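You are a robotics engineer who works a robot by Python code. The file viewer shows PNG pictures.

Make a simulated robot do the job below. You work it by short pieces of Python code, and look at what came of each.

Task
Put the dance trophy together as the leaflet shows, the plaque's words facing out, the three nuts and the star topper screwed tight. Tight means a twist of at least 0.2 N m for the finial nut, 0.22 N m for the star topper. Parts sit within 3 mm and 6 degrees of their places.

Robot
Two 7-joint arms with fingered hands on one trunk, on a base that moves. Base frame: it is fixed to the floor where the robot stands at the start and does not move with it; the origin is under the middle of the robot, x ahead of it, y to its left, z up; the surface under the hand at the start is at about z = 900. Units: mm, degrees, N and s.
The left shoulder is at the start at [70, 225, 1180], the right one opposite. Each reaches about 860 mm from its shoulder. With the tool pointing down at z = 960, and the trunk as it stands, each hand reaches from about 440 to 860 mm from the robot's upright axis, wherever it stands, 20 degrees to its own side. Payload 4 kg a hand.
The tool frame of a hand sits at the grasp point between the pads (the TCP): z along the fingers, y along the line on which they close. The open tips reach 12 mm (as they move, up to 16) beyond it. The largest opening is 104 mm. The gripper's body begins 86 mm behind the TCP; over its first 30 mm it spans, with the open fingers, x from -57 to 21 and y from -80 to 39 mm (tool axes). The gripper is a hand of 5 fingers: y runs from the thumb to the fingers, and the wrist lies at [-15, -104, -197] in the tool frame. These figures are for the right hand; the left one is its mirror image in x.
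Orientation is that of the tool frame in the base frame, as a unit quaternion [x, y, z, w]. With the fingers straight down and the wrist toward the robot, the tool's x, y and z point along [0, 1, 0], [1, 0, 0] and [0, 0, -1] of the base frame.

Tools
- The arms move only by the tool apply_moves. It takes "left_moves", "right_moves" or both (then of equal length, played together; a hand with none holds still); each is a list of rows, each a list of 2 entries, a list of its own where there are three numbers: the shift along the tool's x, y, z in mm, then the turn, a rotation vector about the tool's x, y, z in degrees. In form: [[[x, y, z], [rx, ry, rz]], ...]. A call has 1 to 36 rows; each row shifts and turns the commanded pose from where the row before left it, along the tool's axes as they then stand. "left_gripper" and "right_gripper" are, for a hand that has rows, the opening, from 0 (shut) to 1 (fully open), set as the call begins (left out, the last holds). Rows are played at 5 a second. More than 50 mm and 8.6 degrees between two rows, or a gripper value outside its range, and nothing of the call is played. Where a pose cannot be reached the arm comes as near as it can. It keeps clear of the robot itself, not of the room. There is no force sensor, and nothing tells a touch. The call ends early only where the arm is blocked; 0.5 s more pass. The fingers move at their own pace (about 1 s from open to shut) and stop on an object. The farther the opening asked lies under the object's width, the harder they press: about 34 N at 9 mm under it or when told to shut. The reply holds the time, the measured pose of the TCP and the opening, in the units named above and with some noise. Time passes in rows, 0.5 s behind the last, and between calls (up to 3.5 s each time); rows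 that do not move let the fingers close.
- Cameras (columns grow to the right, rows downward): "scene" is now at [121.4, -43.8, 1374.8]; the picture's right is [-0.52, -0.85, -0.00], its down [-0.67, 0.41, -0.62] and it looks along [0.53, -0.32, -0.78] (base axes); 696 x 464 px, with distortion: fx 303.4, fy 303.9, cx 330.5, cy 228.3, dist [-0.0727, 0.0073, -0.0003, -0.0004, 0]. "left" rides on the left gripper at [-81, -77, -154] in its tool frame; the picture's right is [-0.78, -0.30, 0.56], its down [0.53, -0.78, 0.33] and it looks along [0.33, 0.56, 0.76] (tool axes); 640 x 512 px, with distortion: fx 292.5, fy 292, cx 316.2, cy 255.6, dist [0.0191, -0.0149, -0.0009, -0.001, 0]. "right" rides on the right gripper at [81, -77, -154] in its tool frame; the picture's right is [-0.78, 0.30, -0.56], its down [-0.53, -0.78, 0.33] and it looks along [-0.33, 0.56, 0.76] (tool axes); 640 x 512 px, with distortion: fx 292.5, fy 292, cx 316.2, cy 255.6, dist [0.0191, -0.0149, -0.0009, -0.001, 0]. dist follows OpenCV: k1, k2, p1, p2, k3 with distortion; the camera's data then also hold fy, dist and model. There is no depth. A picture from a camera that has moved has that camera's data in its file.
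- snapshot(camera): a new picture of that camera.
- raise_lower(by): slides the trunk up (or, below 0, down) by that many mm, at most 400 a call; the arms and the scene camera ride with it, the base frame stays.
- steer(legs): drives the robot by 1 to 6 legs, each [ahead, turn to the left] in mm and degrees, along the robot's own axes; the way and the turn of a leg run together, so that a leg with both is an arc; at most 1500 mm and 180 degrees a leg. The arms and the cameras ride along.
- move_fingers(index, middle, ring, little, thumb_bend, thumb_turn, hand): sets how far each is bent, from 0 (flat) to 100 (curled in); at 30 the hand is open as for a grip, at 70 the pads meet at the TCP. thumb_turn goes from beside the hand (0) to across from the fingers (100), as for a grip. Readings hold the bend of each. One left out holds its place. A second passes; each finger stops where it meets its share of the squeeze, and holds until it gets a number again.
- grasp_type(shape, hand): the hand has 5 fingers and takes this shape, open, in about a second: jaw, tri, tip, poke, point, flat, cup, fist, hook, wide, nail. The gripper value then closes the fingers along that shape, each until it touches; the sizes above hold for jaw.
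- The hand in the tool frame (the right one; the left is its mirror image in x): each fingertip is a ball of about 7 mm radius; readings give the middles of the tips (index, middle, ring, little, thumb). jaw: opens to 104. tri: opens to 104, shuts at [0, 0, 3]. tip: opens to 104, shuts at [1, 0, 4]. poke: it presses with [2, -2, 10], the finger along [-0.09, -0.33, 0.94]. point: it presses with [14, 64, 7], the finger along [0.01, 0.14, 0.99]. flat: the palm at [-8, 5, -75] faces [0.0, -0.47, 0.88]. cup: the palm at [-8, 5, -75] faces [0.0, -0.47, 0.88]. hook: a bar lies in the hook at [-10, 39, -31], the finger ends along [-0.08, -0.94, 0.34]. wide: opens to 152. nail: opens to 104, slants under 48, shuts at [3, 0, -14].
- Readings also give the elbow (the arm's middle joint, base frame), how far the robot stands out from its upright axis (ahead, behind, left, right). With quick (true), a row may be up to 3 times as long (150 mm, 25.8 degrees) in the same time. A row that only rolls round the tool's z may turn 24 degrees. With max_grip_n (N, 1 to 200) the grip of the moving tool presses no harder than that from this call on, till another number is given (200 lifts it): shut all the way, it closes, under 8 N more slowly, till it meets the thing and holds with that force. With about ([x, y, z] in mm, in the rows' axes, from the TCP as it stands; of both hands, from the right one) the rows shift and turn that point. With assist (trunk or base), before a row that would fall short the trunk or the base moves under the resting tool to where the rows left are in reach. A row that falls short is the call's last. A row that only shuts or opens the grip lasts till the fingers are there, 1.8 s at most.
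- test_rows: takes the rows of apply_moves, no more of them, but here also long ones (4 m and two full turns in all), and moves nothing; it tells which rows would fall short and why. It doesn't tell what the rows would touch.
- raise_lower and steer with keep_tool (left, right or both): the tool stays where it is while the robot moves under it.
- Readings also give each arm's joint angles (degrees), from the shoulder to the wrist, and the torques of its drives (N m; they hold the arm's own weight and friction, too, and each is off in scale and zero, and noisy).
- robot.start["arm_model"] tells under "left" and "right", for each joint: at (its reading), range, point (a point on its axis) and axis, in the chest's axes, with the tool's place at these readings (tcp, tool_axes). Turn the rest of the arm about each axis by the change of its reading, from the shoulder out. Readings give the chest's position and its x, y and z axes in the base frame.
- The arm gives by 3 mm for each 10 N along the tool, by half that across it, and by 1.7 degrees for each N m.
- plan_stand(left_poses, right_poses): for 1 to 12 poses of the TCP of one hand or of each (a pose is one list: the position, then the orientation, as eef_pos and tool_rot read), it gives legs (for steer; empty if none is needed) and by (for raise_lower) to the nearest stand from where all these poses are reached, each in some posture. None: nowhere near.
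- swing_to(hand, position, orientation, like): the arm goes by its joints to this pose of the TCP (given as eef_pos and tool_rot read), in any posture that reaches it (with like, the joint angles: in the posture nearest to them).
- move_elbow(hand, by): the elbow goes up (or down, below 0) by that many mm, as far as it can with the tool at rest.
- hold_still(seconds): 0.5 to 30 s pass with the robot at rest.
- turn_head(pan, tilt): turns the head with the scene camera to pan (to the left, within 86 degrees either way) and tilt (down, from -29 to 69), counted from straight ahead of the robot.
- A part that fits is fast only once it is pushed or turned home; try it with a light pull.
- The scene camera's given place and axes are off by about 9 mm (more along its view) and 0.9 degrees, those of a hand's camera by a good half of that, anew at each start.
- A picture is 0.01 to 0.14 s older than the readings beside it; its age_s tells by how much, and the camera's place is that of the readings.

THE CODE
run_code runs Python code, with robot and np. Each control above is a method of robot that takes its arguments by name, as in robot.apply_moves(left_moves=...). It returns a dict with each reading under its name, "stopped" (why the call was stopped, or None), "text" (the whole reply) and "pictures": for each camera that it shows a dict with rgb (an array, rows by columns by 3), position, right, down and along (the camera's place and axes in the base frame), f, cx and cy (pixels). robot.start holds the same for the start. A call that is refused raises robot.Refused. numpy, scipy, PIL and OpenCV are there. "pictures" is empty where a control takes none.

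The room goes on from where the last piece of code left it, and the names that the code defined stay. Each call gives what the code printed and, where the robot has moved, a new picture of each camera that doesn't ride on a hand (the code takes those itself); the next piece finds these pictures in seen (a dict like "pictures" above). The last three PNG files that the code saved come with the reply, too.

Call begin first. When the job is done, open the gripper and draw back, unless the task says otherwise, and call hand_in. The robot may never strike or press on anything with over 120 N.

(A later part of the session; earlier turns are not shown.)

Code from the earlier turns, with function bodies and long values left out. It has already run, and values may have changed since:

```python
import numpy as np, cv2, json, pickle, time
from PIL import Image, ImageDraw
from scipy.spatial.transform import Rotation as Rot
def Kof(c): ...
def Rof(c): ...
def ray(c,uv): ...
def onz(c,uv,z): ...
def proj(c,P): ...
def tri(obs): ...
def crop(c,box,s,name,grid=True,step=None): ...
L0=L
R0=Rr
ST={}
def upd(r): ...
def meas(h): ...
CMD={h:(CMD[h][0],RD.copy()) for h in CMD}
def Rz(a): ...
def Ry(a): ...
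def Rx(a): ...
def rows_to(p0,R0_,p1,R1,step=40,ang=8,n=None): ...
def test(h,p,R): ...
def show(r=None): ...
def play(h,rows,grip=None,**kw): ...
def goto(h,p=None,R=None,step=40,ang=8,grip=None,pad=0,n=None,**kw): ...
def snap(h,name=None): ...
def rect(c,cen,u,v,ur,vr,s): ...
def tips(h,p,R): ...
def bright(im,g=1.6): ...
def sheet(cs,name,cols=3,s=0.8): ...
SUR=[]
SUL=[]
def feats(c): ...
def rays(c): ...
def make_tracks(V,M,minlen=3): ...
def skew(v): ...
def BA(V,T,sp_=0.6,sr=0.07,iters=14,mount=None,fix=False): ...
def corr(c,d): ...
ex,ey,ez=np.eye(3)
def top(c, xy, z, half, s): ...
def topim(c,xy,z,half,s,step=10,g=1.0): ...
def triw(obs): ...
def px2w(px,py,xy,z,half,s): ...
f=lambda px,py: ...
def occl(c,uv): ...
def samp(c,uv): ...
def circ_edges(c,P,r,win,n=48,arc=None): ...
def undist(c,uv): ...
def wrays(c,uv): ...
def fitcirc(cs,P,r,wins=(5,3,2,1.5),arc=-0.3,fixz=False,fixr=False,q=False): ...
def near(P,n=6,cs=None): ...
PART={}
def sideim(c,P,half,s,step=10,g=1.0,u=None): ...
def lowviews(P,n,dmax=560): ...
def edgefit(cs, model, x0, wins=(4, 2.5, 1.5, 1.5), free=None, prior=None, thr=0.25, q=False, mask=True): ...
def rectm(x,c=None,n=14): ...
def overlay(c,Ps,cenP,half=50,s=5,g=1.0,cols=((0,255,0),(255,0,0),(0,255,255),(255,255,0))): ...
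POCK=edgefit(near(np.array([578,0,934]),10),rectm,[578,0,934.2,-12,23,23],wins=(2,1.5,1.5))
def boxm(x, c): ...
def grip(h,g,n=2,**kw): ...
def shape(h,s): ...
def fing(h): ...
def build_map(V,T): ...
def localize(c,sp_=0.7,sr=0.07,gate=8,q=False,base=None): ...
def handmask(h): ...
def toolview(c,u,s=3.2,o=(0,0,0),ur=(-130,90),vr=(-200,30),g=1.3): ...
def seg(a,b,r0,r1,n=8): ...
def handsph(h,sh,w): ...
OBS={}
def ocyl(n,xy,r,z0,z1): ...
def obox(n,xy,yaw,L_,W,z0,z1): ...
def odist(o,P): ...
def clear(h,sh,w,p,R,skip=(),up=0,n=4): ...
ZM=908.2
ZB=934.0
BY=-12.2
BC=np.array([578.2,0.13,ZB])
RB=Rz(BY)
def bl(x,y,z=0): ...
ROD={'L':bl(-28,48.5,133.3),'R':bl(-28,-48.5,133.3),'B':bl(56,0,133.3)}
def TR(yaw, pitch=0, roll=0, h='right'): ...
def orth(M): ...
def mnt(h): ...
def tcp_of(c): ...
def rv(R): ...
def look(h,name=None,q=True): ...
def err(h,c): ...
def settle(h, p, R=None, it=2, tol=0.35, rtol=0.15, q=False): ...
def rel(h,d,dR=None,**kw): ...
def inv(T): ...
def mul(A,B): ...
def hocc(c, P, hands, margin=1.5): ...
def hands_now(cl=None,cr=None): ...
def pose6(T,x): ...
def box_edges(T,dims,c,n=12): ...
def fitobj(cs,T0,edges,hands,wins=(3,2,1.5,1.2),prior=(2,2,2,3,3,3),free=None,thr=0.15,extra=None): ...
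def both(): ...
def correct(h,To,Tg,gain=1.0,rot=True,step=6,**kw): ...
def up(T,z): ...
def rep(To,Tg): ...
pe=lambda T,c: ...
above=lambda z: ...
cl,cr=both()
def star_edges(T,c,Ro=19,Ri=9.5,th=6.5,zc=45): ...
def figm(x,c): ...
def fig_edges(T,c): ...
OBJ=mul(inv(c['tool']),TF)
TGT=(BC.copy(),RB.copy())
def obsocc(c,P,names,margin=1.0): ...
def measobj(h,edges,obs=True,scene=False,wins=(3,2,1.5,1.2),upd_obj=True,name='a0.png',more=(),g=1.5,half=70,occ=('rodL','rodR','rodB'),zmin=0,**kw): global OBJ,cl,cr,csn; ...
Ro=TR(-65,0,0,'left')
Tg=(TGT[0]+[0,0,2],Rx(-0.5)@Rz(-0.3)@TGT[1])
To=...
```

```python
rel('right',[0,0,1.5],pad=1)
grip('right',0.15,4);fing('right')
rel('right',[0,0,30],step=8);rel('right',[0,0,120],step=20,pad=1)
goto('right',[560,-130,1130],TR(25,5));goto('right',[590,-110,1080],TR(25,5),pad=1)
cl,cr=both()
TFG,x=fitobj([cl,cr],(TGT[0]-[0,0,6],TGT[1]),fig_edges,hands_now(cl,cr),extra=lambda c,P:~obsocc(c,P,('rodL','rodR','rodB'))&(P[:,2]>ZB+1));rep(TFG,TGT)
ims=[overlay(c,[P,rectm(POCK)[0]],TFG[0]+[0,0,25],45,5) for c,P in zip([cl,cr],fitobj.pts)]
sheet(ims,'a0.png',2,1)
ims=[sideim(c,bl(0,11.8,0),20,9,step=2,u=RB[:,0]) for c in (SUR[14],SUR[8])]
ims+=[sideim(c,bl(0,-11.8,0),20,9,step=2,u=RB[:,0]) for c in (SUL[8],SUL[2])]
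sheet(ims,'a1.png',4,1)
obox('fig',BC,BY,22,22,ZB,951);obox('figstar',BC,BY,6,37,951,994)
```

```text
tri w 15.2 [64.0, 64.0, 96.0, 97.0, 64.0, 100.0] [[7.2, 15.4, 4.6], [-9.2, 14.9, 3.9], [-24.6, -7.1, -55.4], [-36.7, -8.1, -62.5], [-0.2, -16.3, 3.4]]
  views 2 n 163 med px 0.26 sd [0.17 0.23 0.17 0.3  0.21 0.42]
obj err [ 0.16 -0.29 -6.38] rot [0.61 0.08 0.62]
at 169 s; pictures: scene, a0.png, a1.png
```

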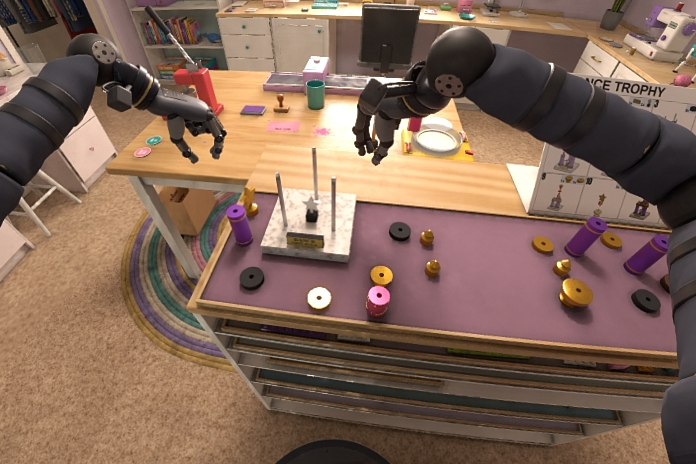

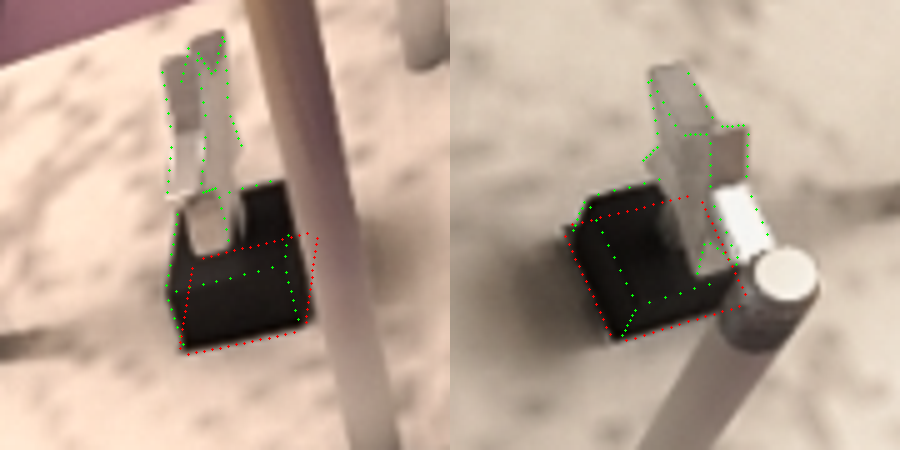

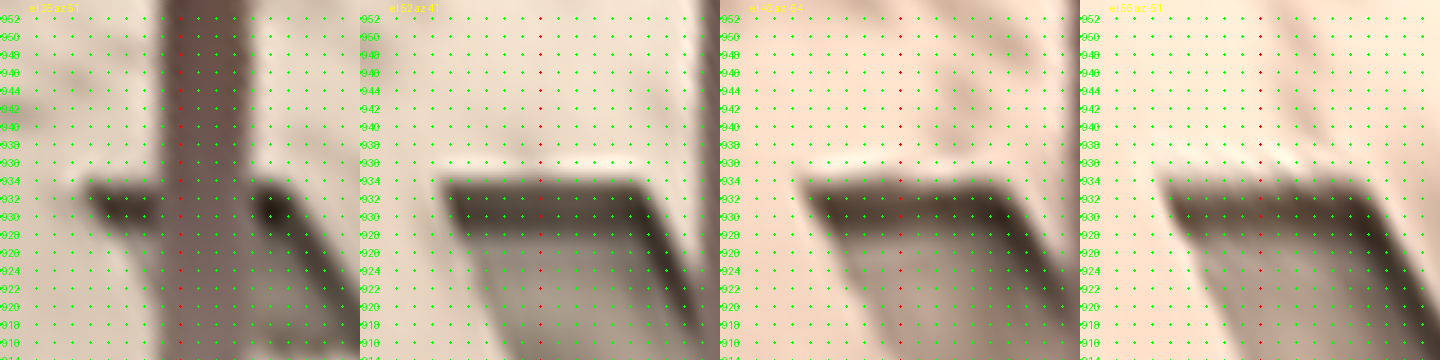

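```python
def discpose(P,zb,yaw,roll,h,sh,pitch=0,hz=None):
    R=TR(yaw,pitch,roll,h)
    hz=hz or (7.3+9*np.sin(np.radians(abs(roll))) if sh=='tri' else 8)
    return np.r_[P[:2],zb+hz]-R@[0,-0.5 if sh=='tri' else 0,3.5],R
for k,h,yaws in(('R','right',(-20,-5,10,25)),('L','left',(-5,-20,-35,-50)),('B','right',(45,60,75,90))):
    for sh,roll in(('tri',18),('tri',22),('tip',25)):
        for yaw in yaws:
            p,R=discpose(ROD[k],ZB,yaw,roll,h,sh)
            print(k,sh,roll,yaw,clear(h,sh,50,p,R,skip=('base','mat'),up=130,n=3))
```

```text
R tri 18 -20 [(2.7, 'plq', 'thumb', 10), (4.0, 'rodR', 'palm', 0), (18.9, 'figstar', 'index', 10)]
R tri 18 -5 [(4.0, 'rodR', 'palm', 0), (10.1, 'figstar', 'index', 10), (10.8, 'plq', 'thumb', 0)]
R tri 18 10 [(0.2, 'figstar', 'index', 0), (4.0, 'rodR', 'palm', 0), (7.8, 'fig', 'index', 0)]
R tri 18 25 [(-8.2, 'figstar', 'index', 30), (0.3, 'fig', 'index', 0), (4.0, 'rodR', 'palm', 0)]
R tri 22 -20 [(2.7, 'plq', 'thumb', 0), (10.7, 'rodR', 'palm', 0), (19.1, 'figstar', 'index', 10)]
R tri 22 -5 [(10.4, 'figstar', 'index', 10), (10.7, 'rodR', 'palm', 0), (10.9, 'plq', 'thumb', 10)]
R tri 22 10 [(1.0, 'figstar', 'index', 0), (8.8, 'fig', 'index', 0), (10.7, 'rodR', 'palm', 0)]
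R tri 22 25 [(-7.6, 'figstar', 'index', 0), (1.4, 'fig', 'index', 0), (10.7, 'rodR', 'palm', 0)]
R tip 25 -20 [(2.6, 'plq', 'thumb', 10), (11.7, 'rodR', 'mid', 90), (27.2, 'figstar', 'index', 50)]
R tip 25 -5 [(10.9, 'plq', 'thumb', 10), (11.7, 'rodR', 'mid', 90), (18.8, 'figstar', 'index', 50)]
R tip 25 10 [(9.8, 'figstar', 'index', 40), (11.7, 'rodR', 'mid', 90), (16.3, 'fig', 'index', 0)]
R tip 25 25 [(-0.2, 'figstar', 'index', 10), (7.2, 'fig', 'index', 0), (11.7, 'rodR', 'mid', 90)]
L tri 18 -5 [(2.9, 'plq', 'thumb', 0), (4.0, 'rodL', 'palm', 0), (8.8, 'purp1', 'little', 0)]
L tri 18 -20 [(4.0, 'rodL', 'palm', 0), (7.1, 'topper', 'little', 0), (9.7, 'figstar', 'index', 10)]
L tri 18 -35 [(-0.2, 'figstar', 'index', 0), (4.0, 'rodL', 'palm', 0), (7.5, 'fig', 'index', 0)]
L tri 18 -50 [(-8.5, 'figstar', 'index', 0), (0.1, 'fig', 'index', 0), (4.0, 'rodL', 'palm', 0)]
L tri 22 -5 [(2.9, 'plq', 'thumb', 0), (5.4, 'purp1', 'little', 0), (10.7, 'rodL', 'palm', 0)]
L tri 22 -20 [(2.7, 'topper', 'little', 0), (10.1, 'figstar', 'index', 0), (10.7, 'rodL', 'palm', 0)]
L tri 22 -35 [(0.6, 'figstar', 'index', 0), (5.9, 'topper', 'little', 0), (8.5, 'fig', 'index', 0)]
L tri 22 -50 [(-7.9, 'figstar', 'index', 0), (1.1, 'fig', 'index', 0), (10.7, 'rodL', 'palm', 0)]
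L tip 25 -5 [(2.8, 'plq', 'thumb', 10), (3.0, 'purp1', 'little', 0), (9.4, 'topper', 'little', 0)]
L tip 25 -20 [(-1.9, 'topper', 'little', 0), (11.1, 'plq', 'thumb', 0), (11.7, 'rodL', 'mid', 90)]
L tip 25 -35 [(0.8, 'topper', 'little', 0), (9.4, 'figstar', 'index', 40), (11.7, 'rodL', 'mid', 90)]
L tip 25 -50 [(-0.5, 'figstar', 'index', 40), (6.9, 'fig', 'index', 0), (11.6, 'topper', 'palm', 0)]
B tri 18 45 [(4.0, 'rodB', 'palm', 0), (25.1, 'fig', 'thumb', 0), (29.9, 'figstar', 'thumb', 50)]
B tri 18 60 [(4.0, 'rodB', 'palm', 0), (33.3, 'fig', 'thumb', 0), (38.0, 'figstar', 'thumb', 10)]
B tri 18 75 [(4.0, 'rodB', 'palm', 0), (36.9, 'fig', 'index', 0), (41.2, 'figstar', 'index', 40)]
B tri 18 90 [(4.0, 'rodB', 'palm', 0), (28.2, 'fig', 'index', 0), (32.3, 'figstar', 'index', 10)]
B tri 22 45 [(10.7, 'rodB', 'palm', 0), (25.1, 'fig', 'thumb', 0), (29.9, 'figstar', 'thumb', 10)]
B tri 22 60 [(10.7, 'rodB', 'palm', 0), (33.4, 'fig', 'thumb', 0), (38.0, 'figstar', 'thumb', 10)]
B tri 22 75 [(10.7, 'rodB', 'palm', 0), (37.0, 'fig', 'index', 0), (41.3, 'figstar', 'index', 10)]
B tri 22 90 [(10.7, 'rodB', 'palm', 0), (28.4, 'fig', 'index', 0), (32.5, 'figstar', 'index', 10)]
B tip 25 45 [(11.7, 'rodB', 'mid', 90), (25.1, 'fig', 'thumb', 0), (29.8, 'figstar', 'thumb', 50)]
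B tip 25 60 [(11.7, 'rodB', 'mid', 90), (33.5, 'fig', 'thumb', 0), (38.0, 'figstar', 'thumb', 10)]
B tip 25 75 [(11.7, 'rodB', 'mid', 90), (41.5, 'fig', 'thumb', 0), (46.4, 'figstar', 'thumb', 10)]
B tip 25 90 [(11.7, 'rodB', 'mid', 90), (36.1, 'fig', 'index', 0), (40.8, 'figstar', 'index', 50)]
at 169 s; pictures: none, as the robot has not moved
```

```python
def circ(r,z,n):
    th=(np.arange(n)+.5)*2*np.pi/n;return np.c_[r*np.cos(th),r*np.sin(th),np.full(n,z)],np.c_[-np.sin(th),np.cos(th),np.zeros(n)],np.c_[np.cos(th),np.sin(th),np.zeros(n)]
def cyl_edges(r,H,hole=4.4,top_=True,bot=True):
    def f(T,c):
        p,R=T;cam=R.T@(c['position']-p);Ps=[];Ts=[];Vs=[]
        P,Tn,N=circ(r,H,60);side=((cam-P)*N).sum(1)>0;Ps.append(P);Ts.append(Tn);Vs.append(((cam[2]>H)|side)&top_)
        P,Tn,N=circ(r,0,60);side=((cam-P)*N).sum(1)>0;Ps.append(P);Ts.append(Tn);Vs.append(((cam[2]<0)|side)&bot)
        if hole: P,Tn,N=circ(hole,H,24);Ps.append(P);Ts.append(Tn);Vs.append(np.full(24,cam[2]>H))
        d=np.hypot(*cam[:2]);a0=np.arctan2(cam[1],cam[0]);da=np.arccos(min(1,r/d));n=max(3,int(H/2.5))
        for s in(-1,1):
            Ps.append(np.c_[np.full(n,r*np.cos(a0+s*da)),np.full(n,r*np.sin(a0+s*da)),np.linspace(1.5,H-1.5,n)]);Ts.append(np.tile(ez,(n,1)));Vs.append(np.full(n,d>r*1.5))
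        return np.vstack(Ps)@R.T+p,np.vstack(Ts)@R.T,np.concatenate(Vs)
    return f
def tilt(To): a=To[1][:,2];return np.degrees([np.arctan2(a[0],a[2]),np.arctan2(a[1],a[2])])
def upright(T):
    a=T[1][:,2];v=np.cross(a,ez);s=np.linalg.norm(v)
    return (Rot.from_rotvec(v/s*np.arcsin(s)).as_matrix() if s>1e-9 else np.eye(3))@T[1]
def repc(To,P): print('  off',To[0]-np.array(P),'tilt',tilt(To))
def approach(h,p,R,g,hi=120,mid=25,sh=None):
    pc=CMD[h][0];z=max(pc[2],p[2]+hi)
    if sh and ST[h+'_shape']!=sh: shape(h,sh)
    if pc[2]<z-1: goto(h,[pc[0],pc[1],z],step=30)
    goto(h,[p[0],p[1],z],R,grip=g)
    goto(h,p+[0,0,mid],step=25,pad=1);settle(h,p+[0,0,mid],R,it=1,tol=0.5,rtol=0.4)
    rel(h,[0,0,-mid+3],step=8,pad=1);c=look(h);e=p-c['tool'][0];print('  last',e)
    rel(h,e,pad=1);c=look(h);print('  at',c['tool'][0]-p);return c
eb=cyl_edges(22,12)
p,R=discpose(PART['blk2'],ZM+0.3,-5,20,'right','tri')
print(clear('right','tri',58,p,R,skip=('blk2',),up=60,n=4))
for yaw in(-30,-15,20,45,60):
    p,R=discpose(PART['blk2'],ZM+0.3,yaw,20,'right','tri');print(yaw,clear('right','tri',58,p,R,skip=('blk2','mat'),up=60,n=2))
```

```text
[(0.1, 'mat', 'mid', 0), (8.6, 'nut1', 'ring', 0), (42.5, 'nut2', 'thumb', 0), (59.4, 'g2', 'thumb', 0)]
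-30 [(0.5, 'nut1', 'ring', 0), (50.7, 'nut2', 'little', 0)]
-15 [(3.9, 'nut1', 'ring', 0), (44.7, 'nut2', 'thumb', 0)]
20 [(5.9, 'nut1', 'thumb', 0), (43.0, 'nut2', 'thumb', 0)]
45 [(-7.4, 'nut1', 'thumb', 0), (50.1, 'base', 'index', 0)]
60 [(-7.3, 'nut1', 'thumb', 0), (46.5, 'base', 'index', 0)]
at 169 s; pictures: none, as the robot has not moved
```

```python
p,R=discpose(PART['blk2'],ZM+0.5,5,20,'right','tri');print(clear('right','tri',56,p,R,skip=('blk2',),up=60,n=3))
c=approach('right',p,R,0.54)
Image.fromarray(c['rgb']).save('a1.png')
grip('right',0,6,max_grip_n=12);fing('right')
c=look('right');print(c['tool'][0]-p);OBJ=mul(inv(c['tool']),(np.r_[PART['blk2'][:2],ZM],np.eye(3)))
rel('right',[0,0,16],step=6,pad=2)
To=measobj('right',eb,obs=False,half=60);repc(To,np.r_[PART['blk2'][:2],ZM]);fing('right')
```

```text
[(0.3, 'mat', 'mid', 0), (14.1, 'nut1', 'ring', 0), (42.8, 'nut2', 'thumb', 0)]
  settle [-1.77 -1.04  2.34] [-0.17 -0.07  0.15]
  settle [0.36 1.03 0.71] [-0.11  0.01  0.23]
  last [ 1.48 -0.4  -2.42]
  at [-0.72 -0.56  1.27]
tri w 33.8 [58.0, 57.0, 100.0, 100.0, 57.0, 100.0] [[9.7, 23.2, 3.4], [-8.1, 23.7, 4.6], [-24.7, -6.9, -63.0], [-36.7, -6.7, -69.1], [-0.2, -25.7, 3.2]]
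[-0.39 -0.47  1.37]
  views 1 n 71 med px 0.13 sd [0.36 0.13 0.68 0.84 0.84 4.67]
  in-hand change [ 1.06  1.55 -1.22 -6.52  4.18  1.12]
  off [ 1.14  1.3  13.52] tilt [4.23 6.64]
tri w 32.2 [60.0, 57.0, 100.0, 100.0, 57.0, 100.0] [[8.5, 20.4, 3.5], [-8.1, 23.7, 4.6], [-24.2, -5.0, -66.0], [-37.3, -5.1, -70.9], [1.6, -24.4, 3.1]]
at 177 s; pictures: scene, a1.png, a0.png
```

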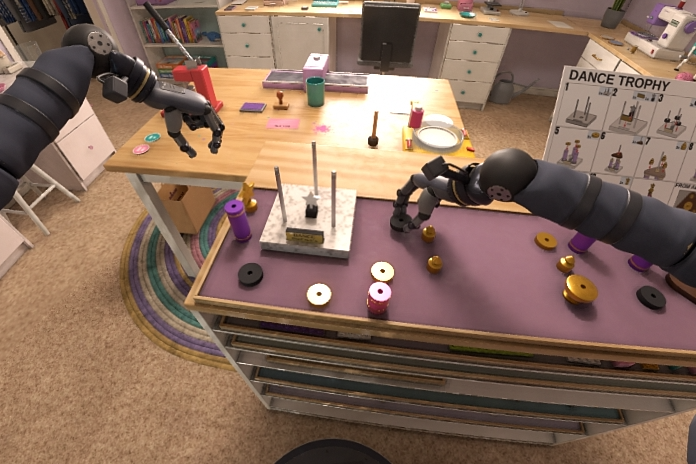

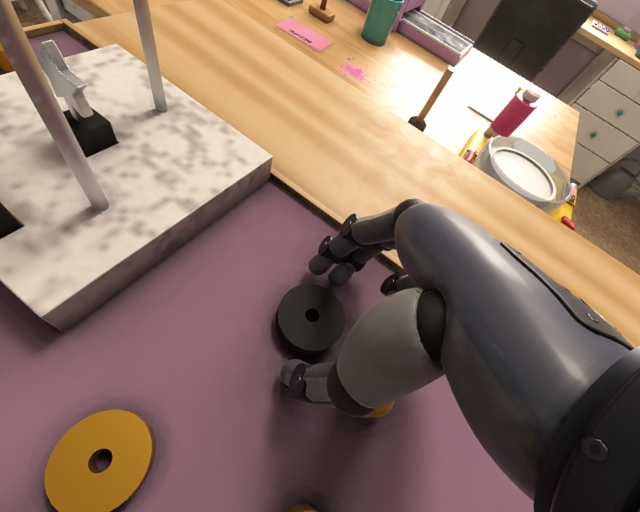

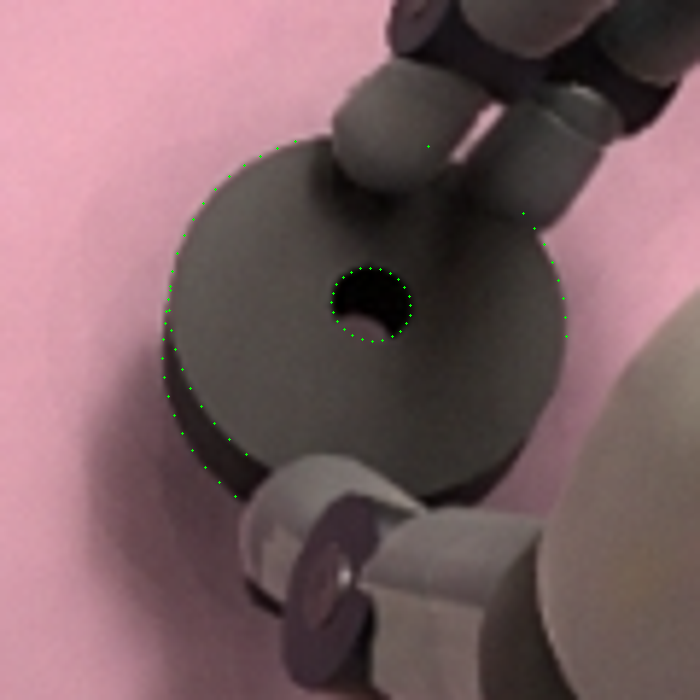

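```python
rel('right',[0,0,-14.5],step=4,pad=1)
grip('right',0.54,4);rel('right',[0,0,50],step=10,pad=1)
c=look('right')
def cylm(x,c):
    return cyl_edges(x[3],x[4])((np.r_[x[:2],x[2]-x[4]],np.eye(3)),c)
for nm,r in(('blk1',22),('blk4',22),('g1',20),('g2',20),('purp1',17),('pink',17)):
    cs=lowviews(PART[nm],6,480)
    x=edgefit(cs,cylm,np.r_[PART[nm],r,PART[nm][2]-909],wins=(1.5,1.2,1.2),thr=0.15);print(nm,x,'bottom',x[2]-x[4])
print(fitcirc([c],PART['blk2'],22,fixz=True))
sheet([sideim(c,PART['blk1']-22*np.r_[(PART['blk1']-c['position'])[:2]/np.linalg.norm((PART['blk1']-c['position'])[:2]),0]-[0,0,5],14,12,step=2,g=2) for c in lowviews(PART['blk1'],4,500)]+[sideim(c,PART['g2']-20*np.r_[(PART['g2']-c['position'])[:2]/np.linalg.norm((PART['g2']-c['position'])[:2]),0]-[0,0,5],14,12,step=2,g=1.5) for c in lowviews(PART['g2'],4,500)],'a0.png',4,1)
```

```text
views 6 n 682 med px 0.1 blk1 [452.88 115.27 920.21  21.93  11.52] bottom 908.6839014671558
  views 5 n 528 med px 0.1 blk4 [ 339.19 -605.14  919.91   21.98   11.59] bottom 908.3153496329408
  views 6 n 660 med px 0.1 g1 [402.34  -5.51 918.27  19.98   9.69] bottom 908.5741843375557
  views 6 n 648 med px 0.1 g2 [ 439.72 -121.79  918.39   19.97    9.65] bottom 908.7325496264033
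  views 6 n 931 med px 0.2 purp1 [550.45 140.09 993.25  16.93  84.83] bottom 908.4203082583783
  views 6 n 833 med px 0.2 pink [ 379.53 -102.16  953.74   16.97   44.68] bottom 909.0629238824135
  n views 1 med 0.09 (array([ 546.04, -178.57,  920.35]), np.float64(21.94177885140109))
at 182 s; pictures: scene, a0.png
```

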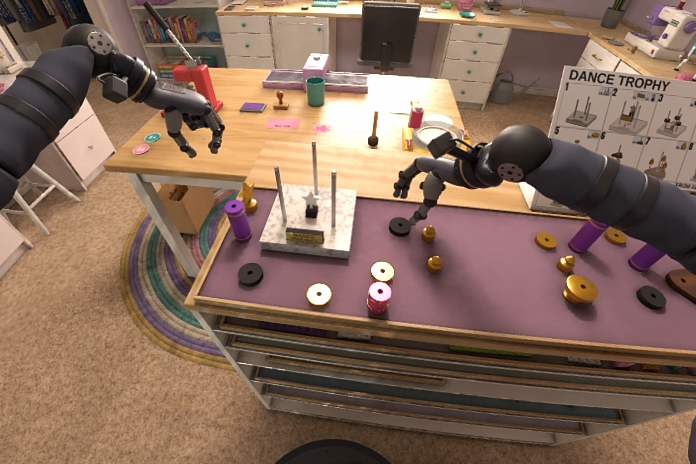

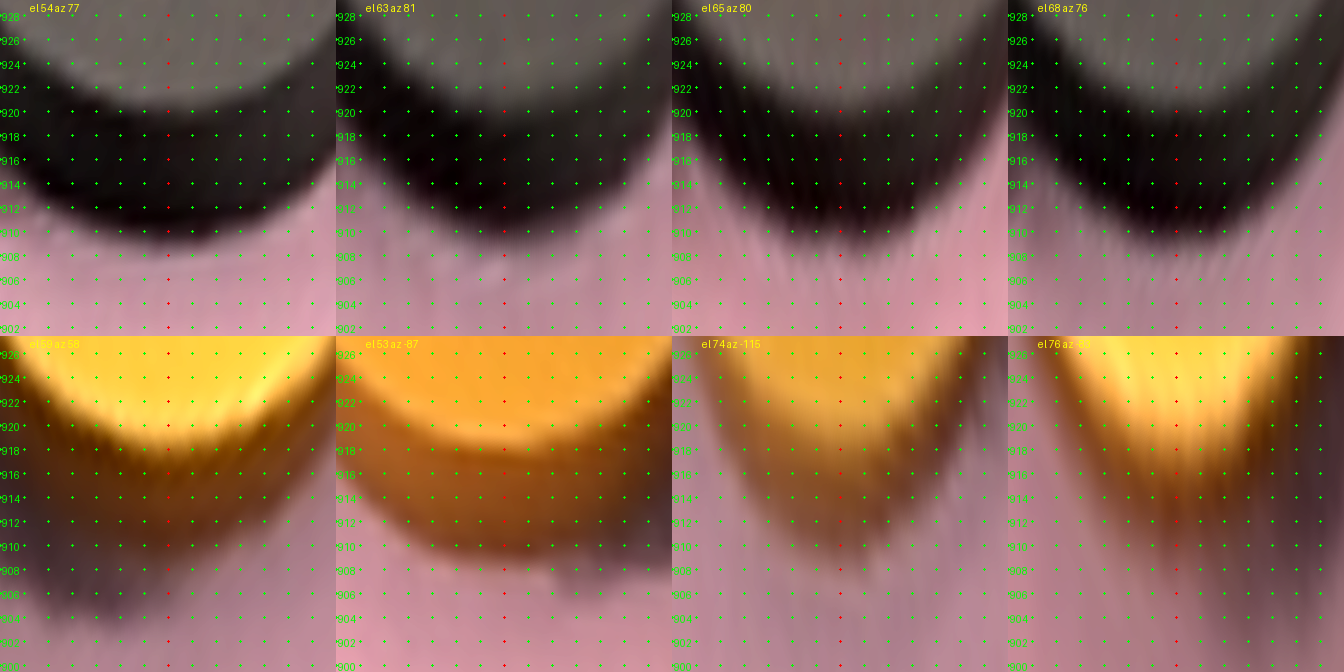

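```python
PART['blk2']=np.array([546.0,-178.6,920.3])
p,R=discpose(PART['blk2'],ZM,5,23,'right','tip',hz=7.5);print(clear('right','tip',56,p,R,skip=('blk2',),up=60,n=3))
shape('right','tip')
c=approach('right',p,R,0.53,hi=50)
for i in range(2):
    rel('right',[0,0,-0.8],pad=1);c=look('right');print(c['tool'][0]-p,err('right',c))
fing('right')
crop(c,(240,230,380,410),5,'a1.png',grid=False)
```

```text
[(0.0, 'mat', 'index', 0), (12.5, 'nut1', 'ring', 0), (42.7, 'nut2', 'thumb', 0)]
  settle [ 0.47 -1.24  1.76] [-0.01 -0.06  0.16]
  settle [-0.43 -0.29 -0.32] [ 0.06 -0.01 -0.02]
  last [ 0.17 -0.12 -1.95]
  at [-0.08 -0.08  1.88]
[-0.12 -0.28  1.3 ] (array([-0.71,  0.96, -0.53]), array([-0.04,  0.15,  0.16]))
[-0.04 -0.18  1.09] (array([-0.64,  1.06,  0.06]), array([-0.02,  0.23,  0.18]))
tip w 55.6 [48.0, 93.0, 95.0, 96.0, 50.0, 100.0] [[0.3, 35.2, 4.7], [-9.4, -4.4, -47.6], [-24.5, -6.6, -56.1], [-36.3, -7.5, -62.0], [-0.3, -36.4, 2.2]]
at 188 s; pictures: scene, a1.png
```

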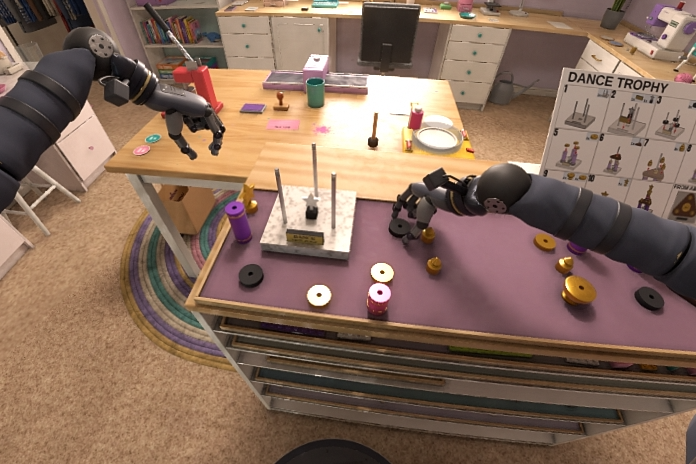

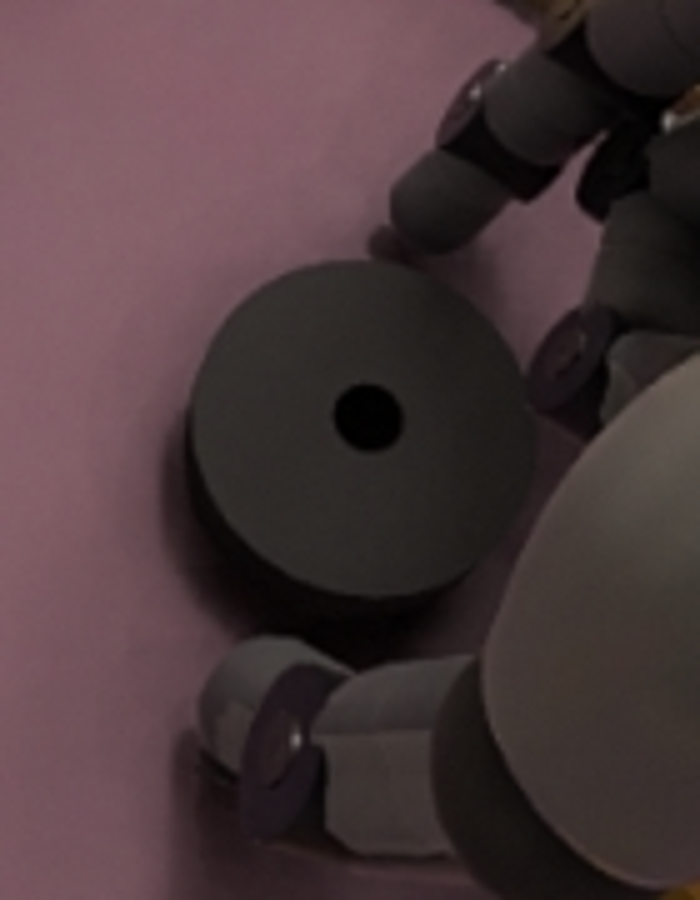

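```python
rel('right',[0,0,-0.9],pad=1);c=look('right');print(c['tool'][0]-p,err('right',c))
grip('right',0,6,max_grip_n=12);fing('right')
c=look('right');print(c['tool'][0]-p);OBJ=mul(inv(c['tool']),(np.r_[PART['blk2'][:2],ZM],np.eye(3)))
rel('right',[0,0,15],step=5,pad=2)
To=measobj('right',eb,obs=False,half=60);repc(To,np.r_[PART['blk2'][:2],ZM]);fing('right')
upd(robot.hold_still(seconds=2))
To=measobj('right',eb,obs=False,half=60);repc(To,np.r_[PART['blk2'][:2],ZM]);fing('right')
```

```text
[0.01 0.08 0.79] (array([-0.59,  1.31,  0.65]), array([-0.02, -0.05,  0.21]))
tip w 36.3 [59.0, 95.0, 97.0, 98.0, 55.0, 100.0] [[0.6, 20.9, 4.6], [-8.6, -4.6, -50.5], [-25.0, -7.1, -57.7], [-36.8, -8.2, -64.2], [1.1, -30.6, 3.3]]
[-0.69 -0.81  1.22]
  views 1 n 44 med px 0.24 sd [0.46 0.21 1.03 1.26 1.82 4.  ]
  in-hand change [ 0.3   0.43 -1.11  0.67 -4.57  0.1 ]
  off [ 1.66  1.58 11.25] tilt [-4.67 -0.67]
tip w 36.8 [58.0, 100.0, 100.0, 100.0, 55.0, 100.0] [[0.0, 22.0, 4.0], [-9.2, -1.4, -57.7], [-24.4, -5.7, -64.8], [-37.5, -6.5, -70.4], [0.0, -29.6, 3.1]]
  views 1 n 63 med px 0.2 sd [0.42 0.15 0.79 1.24 1.38 4.03]
  in-hand change [  1.08   0.82  -2.09   5.81 -14.89   0.21]
  off [2.16 2.38 8.85] tilt [-19.64  -6.77]
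tip w 36.9 [58.0, 100.0, 100.0, 100.0, 55.0, 99.0] [[0.0, 22.0, 4.0], [-9.2, -1.4, -57.7], [-24.4, -5.7, -64.8], [-37.5, -6.5, -70.4], [1.5, -29.9, 2.7]]
at 194 s; pictures: scene, a0.png
```

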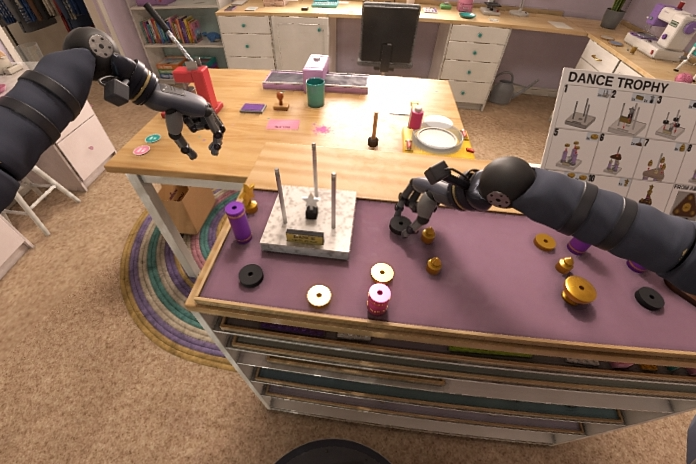

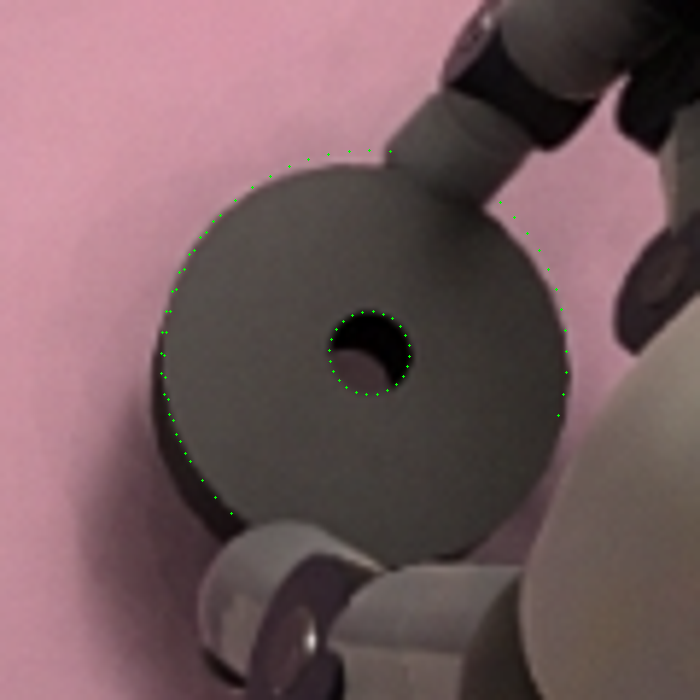

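```python
def handsph_adj(h,sh,w):
    return handsph(h,sh,w)
_hs=handsph
def hocc(c,P,hands,margin=1.0):
    o=np.zeros(len(P),bool);D=P-c['position'];Ln=np.linalg.norm(D,axis=1);D=D/Ln[:,None]
    for h,(p,R),sh,w in hands:
        ft=np.array(ST[h+'_fingertips']);A=_hs(h,sh,2*(ft[0,1]-7.2));A['thumb']=_hs(h,sh,2*(-ft[4,1]-7.2))['thumb']
        for k in('index','mid'): A[k][-4:,3]-=1.5
        S=np.vstack([v for k,v in A.items() if not(c.get('cam')==h and k=='cam')]);Cc=S[:,:3]@R.T+p-c['position']
        t=D@Cc.T;d2=(Cc**2).sum(1)[None]-t*t;rr=(S[:,3]+margin)[None]
        o|=((d2<rr**2)&(t>0)&(t-np.sqrt(np.maximum(rr**2-d2,0))<Ln[:,None])).any(1)
    return o
Tc=cr['tool'];g0=mul(inv(c['tool']),(np.r_[PART['blk2'][:2],ZM],np.eye(3)));OBJ=(g0[0]+[0,-4,0],g0[1])
To=measobj('right',eb,obs=False,half=60,wins=(6,4,2.5,1.5,1.2),prior=(4,4,4,6,6,3));repc(To,np.r_[PART['blk2'][:2],ZM]);print(OBJ[0])
```

```text
views 1 n 84 med px 0.12 sd [0.3  0.14 0.51 0.84 0.79 4.  ]
  in-hand change [ 0.    0.54 -0.3   0.84 -0.55  0.  ]
  off [-3.19  1.27 11.76] tilt [-0.64 -0.83]
[-2.33 -3.16 12.3 ]
at 194 s; pictures: a0.png
```

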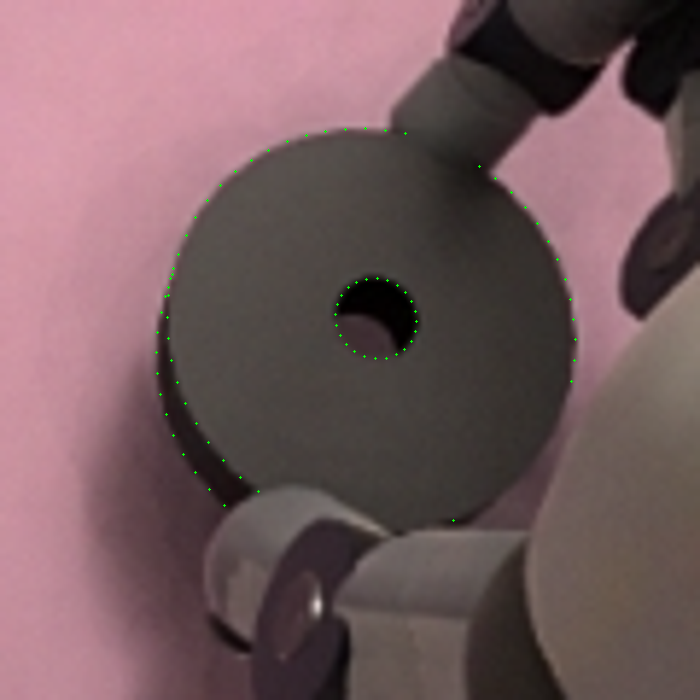

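```python
del OBS['blk2']
def over(h,P,dz,yaw=None,hi=None):
    # tool pose that puts the held round part upright with its bottom centre at P+dz
    Rc=CMD[h][1];To=mul(CMD[h],OBJ);Rt=upright(To)@To[1].T@Rc
    if yaw is not None:
        y=Rt[:,1];Rt=Rz(yaw-np.degrees(np.arctan2(y[1],y[0])))@Rt
    return np.array(P)+[0,0,dz]-Rt@OBJ[0],Rt
def carry(h,P,dz,yaw=None,hi=25):
    p,R=over(h,P,dz,yaw);pc=CMD[h][0]
    goto(h,[pc[0],pc[1],max(pc[2],p[2]+hi)],step=25)
    r=goto(h,p+[0,0,hi],R,step=30,ang=6)
    if r['stopped']:return
    goto(h,p,step=10,pad=2)
carry('right',ROD['R'],10,-5)
To=measobj('right',eb,half=60,wins=(5,3,2,1.5,1.2),more=[ROD['R']+circ(3,0,12)[0]]);repc(To,ROD['R']);fing('right');print(OBJ[0])
```

```text
views 1 n 81 med px 0.16 sd [0.26 0.12 0.47 0.8  0.85 4.  ]
  in-hand change [ 0.48 -0.39 -0.57 -0.68  0.08 -0.03]
  off [-1.07  0.19  8.27] tilt [0.25 0.52]
tip w 37.0 [58.0, 100.0, 100.0, 100.0, 54.0, 100.0] [[0.0, 22.0, 4.0], [-9.2, -1.4, -57.7], [-24.4, -5.7, -64.8], [-37.5, -6.5, -70.4], [1.2, -30.0, 2.5]]
[-2.87 -2.64 12.7 ]
at 199 s; pictures: scene, a0.png
```

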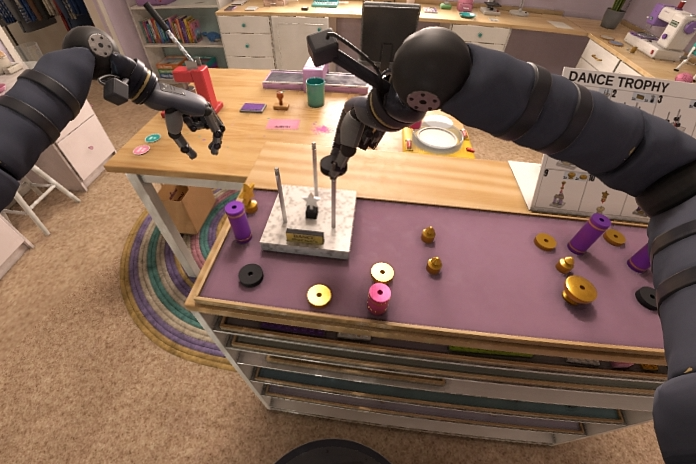

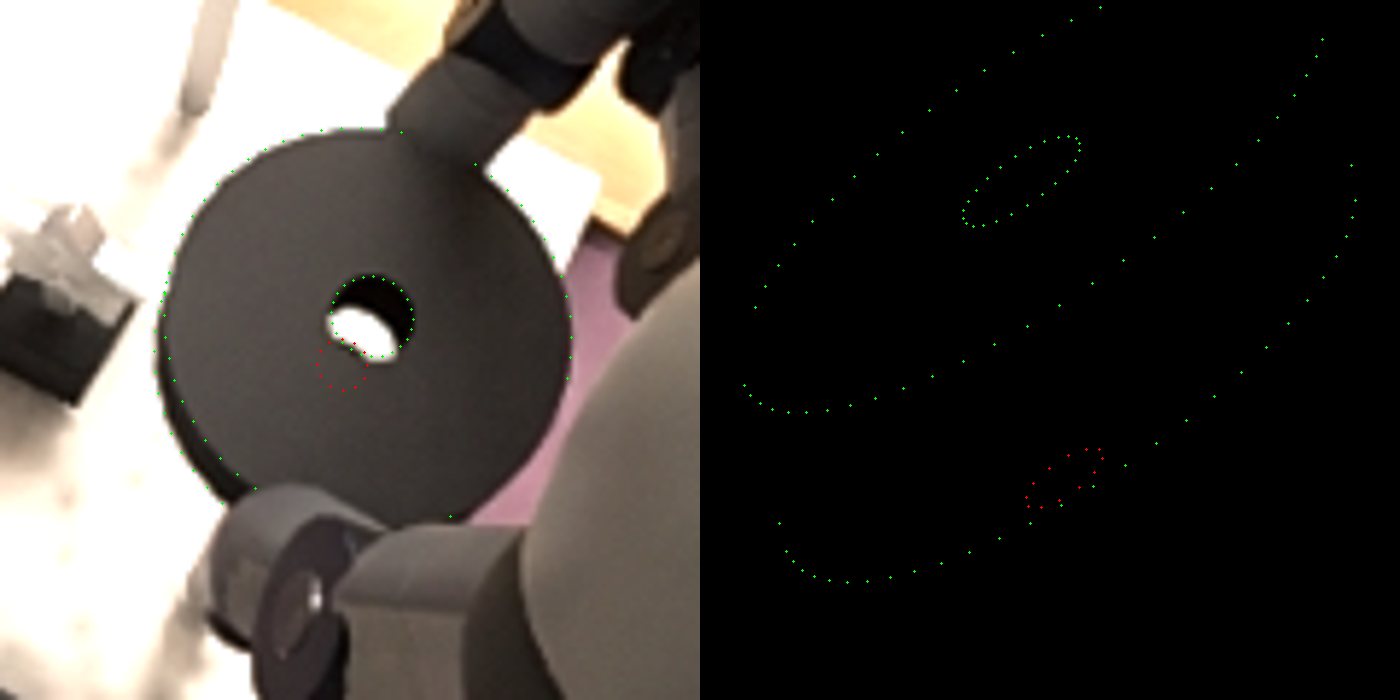

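```python
def camat(h,p,R):
    m,Rm=mnt(h);c=dict((L0 if h=='left' else R0));Rc=R@Rm;c['position']=np.array(p)+R@m;c['right'],c['down'],c['along']=Rc.T;return c
Ro=TR(-80,15,0,'left');po=np.array([600,170,1080.]);cc=camat('left',po,Ro);print(cc['position'],proj(cc,[ROD['R'],ROD['B'],ROD['L'],BC]))
print(clear('left','tri',24,po,Ro));test('left',po,Ro)
goto('left',po,Ro,pad=1)
def align(h,To,P,dz,**kw): return correct(h,To,(np.array(P)+[0,0,dz],upright(To)),**kw)
align('right',To,ROD['R'],4)
To=measobj('right',eb,half=60,more=[ROD['R']+circ(3,0,12)[0]]);repc(To,ROD['R'])
```

```text
[ 498.04  273.27 1205.88] [[363.09 117.31]
 [296.04 180.17]
 [355.2  179.55]
 [395.44 232.05]]
[(85.4, 'purp1', 'index', 0), (86.5, 'rodL', 'index', 0), (87.8, 'topper', 'thumb', 0), (146.1, 'rodB', 'mid', 0)]
every row is in reach
left fingertips at the last pose, as now bent (base frame): [[595.0, 150.0, 1082.0], [613.0, 153.0, 1082.0], [621.0, 196.0, 1132.0], [633.0, 200.0, 1139.0], [597.0, 190.0, 1072.0]]
  views 2 n 182 med px 0.16 sd [0.09 0.07 0.07 0.24 0.33 1.41]
  in-hand change [-0.51  0.14  1.06  0.3   0.38 -0.72]
  off [ 0.65 -0.93  5.24] tilt [ 0.07 -0.23]
at 200 s; pictures: scene, a0.png
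```

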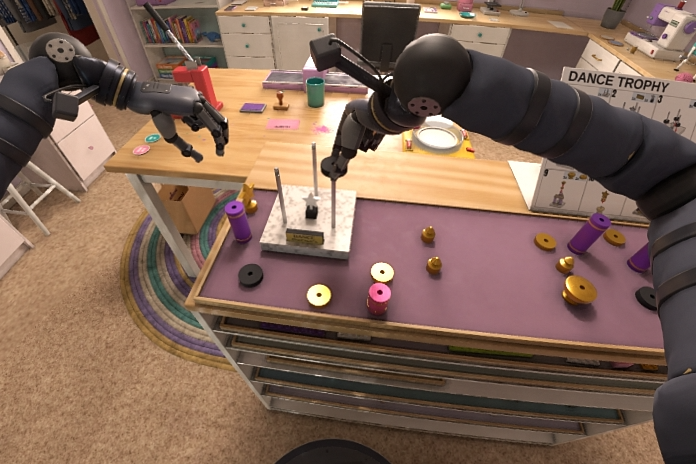

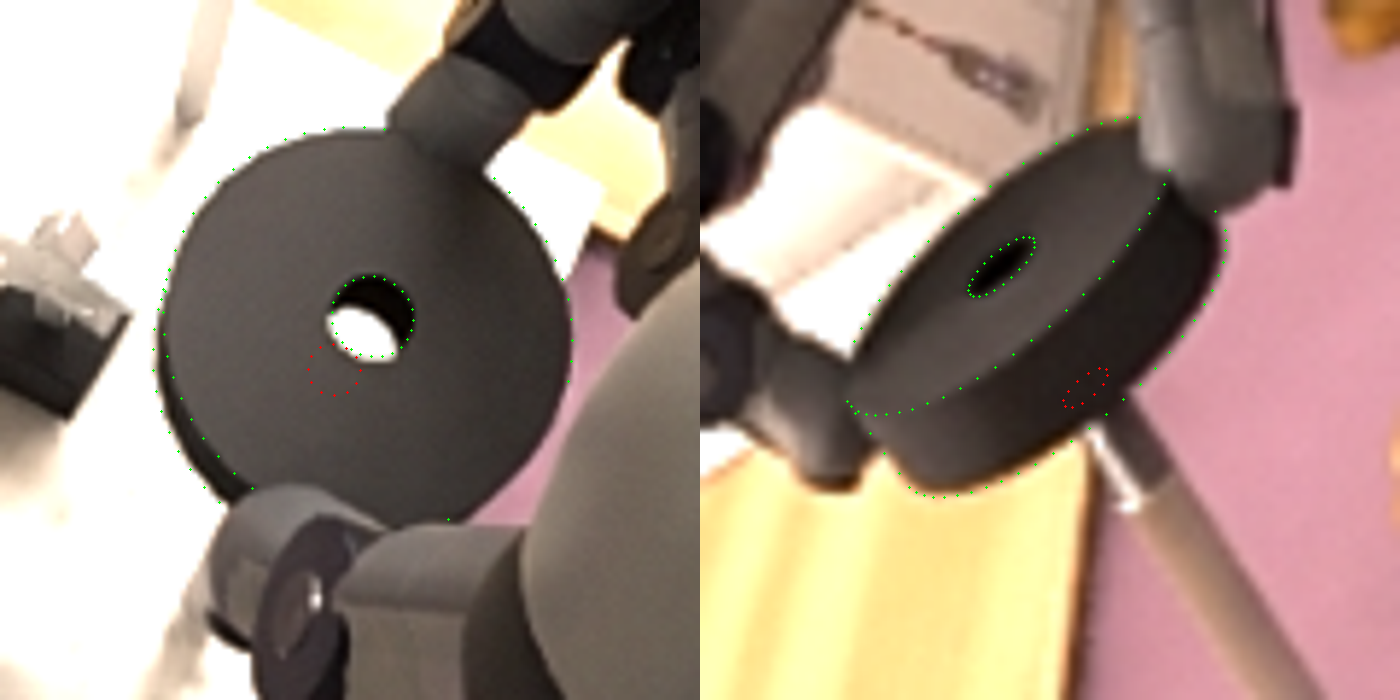

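```python
def fine(h,edges,P,dz=1.5,tol=0.45,n=4,**kw):
    global To
    for i in range(n):
        if i>0 and np.linalg.norm((To[0]-P)[:2])<tol and np.abs(tilt(To)).max()<1.2:return True
        correct(h,To,(np.array(P)+[0,0,dz],upright(To)),gain=0.8,rot=bool(np.abs(tilt(To)).max()>0.6))
        To=measobj(h,edges,more=[P+circ(3,0,12)[0]],**kw);repc(To,P)
    return np.linalg.norm((To[0]-P)[:2])<tol*1.5
ok=fine('right',eb,ROD['R'],half=60)
if ok:
    for i in range(3):
        rel('right',[0,0,-3.5],step=1.2,pad=1)
        To=measobj('right',eb,half=60,more=[ROD['R']+circ(3,0,12)[0]]);repc(To,ROD['R']);e=err('right',cr);print(e)
        if np.abs(tilt(To)).max()>3 or e[0][2]>2:break
```

```text
views 2 n 185 med px 0.17 sd [0.09 0.07 0.08 0.28 0.4  1.71]
  in-hand change [ 0.21 -0.08 -0.49  0.08 -0.23 -2.08]
  off [ 0.76 -0.17  2.78] tilt [-0.15 -0.29]
  views 2 n 182 med px 0.16 sd [0.09 0.08 0.08 0.26 0.35 1.28]
  in-hand change [-0.26  0.08  0.76 -0.15  0.18 -0.11]
  off [0.17 0.98 1.91] tilt [ 0.02 -0.17]
  views 2 n 184 med px 0.15 sd [0.09 0.07 0.07 0.26 0.35 1.34]
  in-hand change [ 0.05  0.01 -0.21  0.17  0.2  -0.59]
  off [-0.66 -0.28  1.13] tilt [ 0.22 -0.32]
  views 2 n 184 med px 0.15 sd [0.09 0.07 0.07 0.24 0.34 1.33]
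  in-hand change [ 0.06 -0.04 -0.09 -0.15  0.03  0.12]
  off [-0.64 -0.13  0.89] tilt [ 0.25 -0.18]
  views 2 n 188 med px 0.16 sd [0.09 0.07 0.08 0.25 0.38 1.11]
  in-hand change [-0.14  0.03  0.43 -0.06  0.11  0.7 ]
  off [-0.01 -0.75 -2.3 ] tilt [ 0.35 -0.12]
(array([-0.27, -0.64, -1.37]), array([ 0.09, -0.13, -0.01]))
  views 2 n 189 med px 0.16 sd [0.09 0.07 0.08 0.28 0.36 1.42]
  in-hand change [ 0.12 -0.01 -0.45  0.08 -0.09 -0.86]
  off [ 0.33 -0.55 -7.45] tilt [ 0.26 -0.19]
(array([-0.05, -0.42, -2.57]), array([ 0.08, -0.13, -0.03]))
  views 2 n 169 med px 0.13 sd [0.08 0.08 0.08 0.27 0.33 1.36]
  in-hand change [-0.12 -0.02  0.21 -0.03 -0.13 -0.25]
  off [-0.6  -0.23 -9.77] tilt [ 0.12 -0.18]
(array([-0.86, -0.09, -1.61]), array([ 0.1 , -0.15,  0.01]))
at 206 s; pictures: scene, a0.png
```

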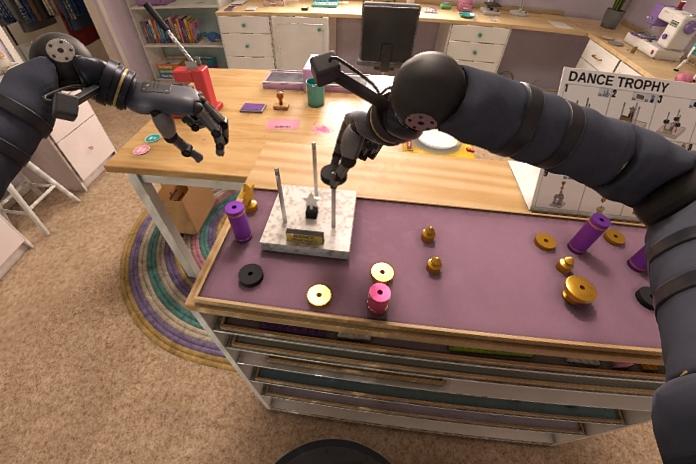

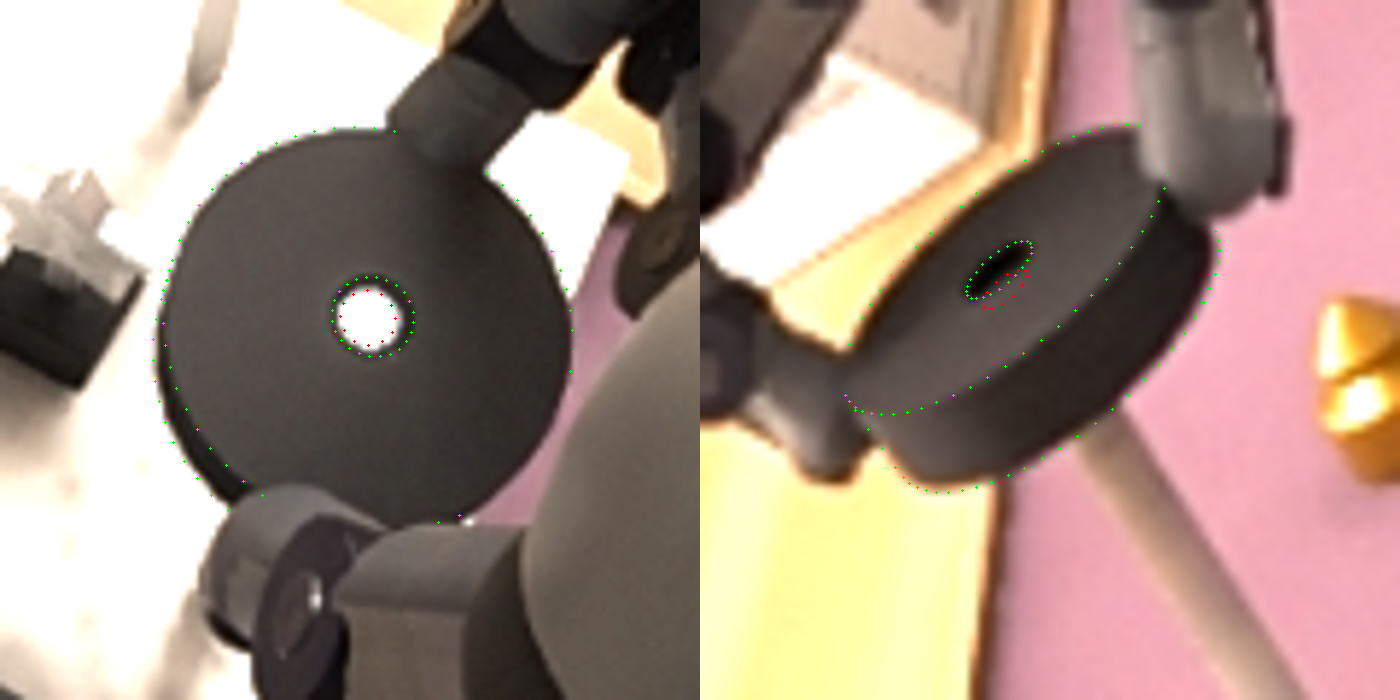

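```python
def slide(h,edges,P,zend,stage=35,step=7,**kw):
    global To
    Pb=np.r_[P[:2],zend]
    while To[0][2]-zend>4:
        dz=min(stage,To[0][2]-zend-2.5);off=(To[0]-Pb)[:2]
        rel(h,[-0.5*off[0],-0.5*off[1],-dz],step=step,pad=1)
        To=measobj(h,edges,**kw);repc(To,Pb);ch=cl if h=='left' else cr;e=err(h,ch);print('  ',e,clear(h,ST[h+'_shape'],ST[h+'_gripper_width']+7,*ch['tool'],skip=('base','mat'),n=2))
        if np.abs(tilt(To)).max()>4 or e[0][2]>3.5:print('CHECK');return False
    return True
ok=slide('right',eb,ROD['R'],ZB,half=60)
```

```text
views 2 n 142 med px 0.17 sd [0.11 0.09 0.13 0.38 0.48 1.36]
  in-hand change [-0.05 -0.06  0.16 -0.11 -0.14  0.16]
  off [ 0.07  0.62 90.18] tilt [-0.05 -0.08]
   (array([-0.45,  0.7 , -0.11]), array([ 0.1 , -0.17, -0.01])) [(11.4, 'rodR', 'mid', 0), (38.9, 'figstar', 'index', 0)]
  views 2 n 145 med px 0.13 sd [0.1  0.08 0.13 0.39 0.44 1.38]
  in-hand change [ 0.05 -0.17 -0.33 -0.26 -0.32 -1.28]
  off [ 0.59  0.43 53.68] tilt [-0.3   0.21]
   (array([ 0.07,  1.  , -1.29]), array([ 0.08, -0.11, -0.02])) [(11.5, 'rodR', 'mid', 0), (19.1, 'figstar', 'index', 0)]
  views 2 n 143 med px 0.13 sd [0.11 0.08 0.14 0.42 0.49 1.68]
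  in-hand change [ 0.22  0.04 -0.49  0.42 -0.25  0.06]
  off [-0.05 -0.42 19.36] tilt [-0.6  -0.22]
   (array([-0.5 ,  0.32, -0.13]), array([ 0.09, -0.15,  0.  ])) [(12.3, 'rodR', 'mid', 0), (14.2, 'plq', 'thumb', 0)]
  views 2 n 146 med px 0.12 sd [0.12 0.08 0.16 0.44 0.53 1.49]
  in-hand change [-0.43  0.09  0.96 -0.24  0.29 -2.19]
  off [-1.17 -0.08  1.29] tilt [-0.24  0.02]
   (array([-1.19,  0.36, -2.3 ]), array([ 0.11, -0.08,  0.01])) [(11.9, 'rodR', 'mid', 0), (12.6, 'plq', 'thumb', 0)]
at 211 s; pictures: scene, a0.png
```

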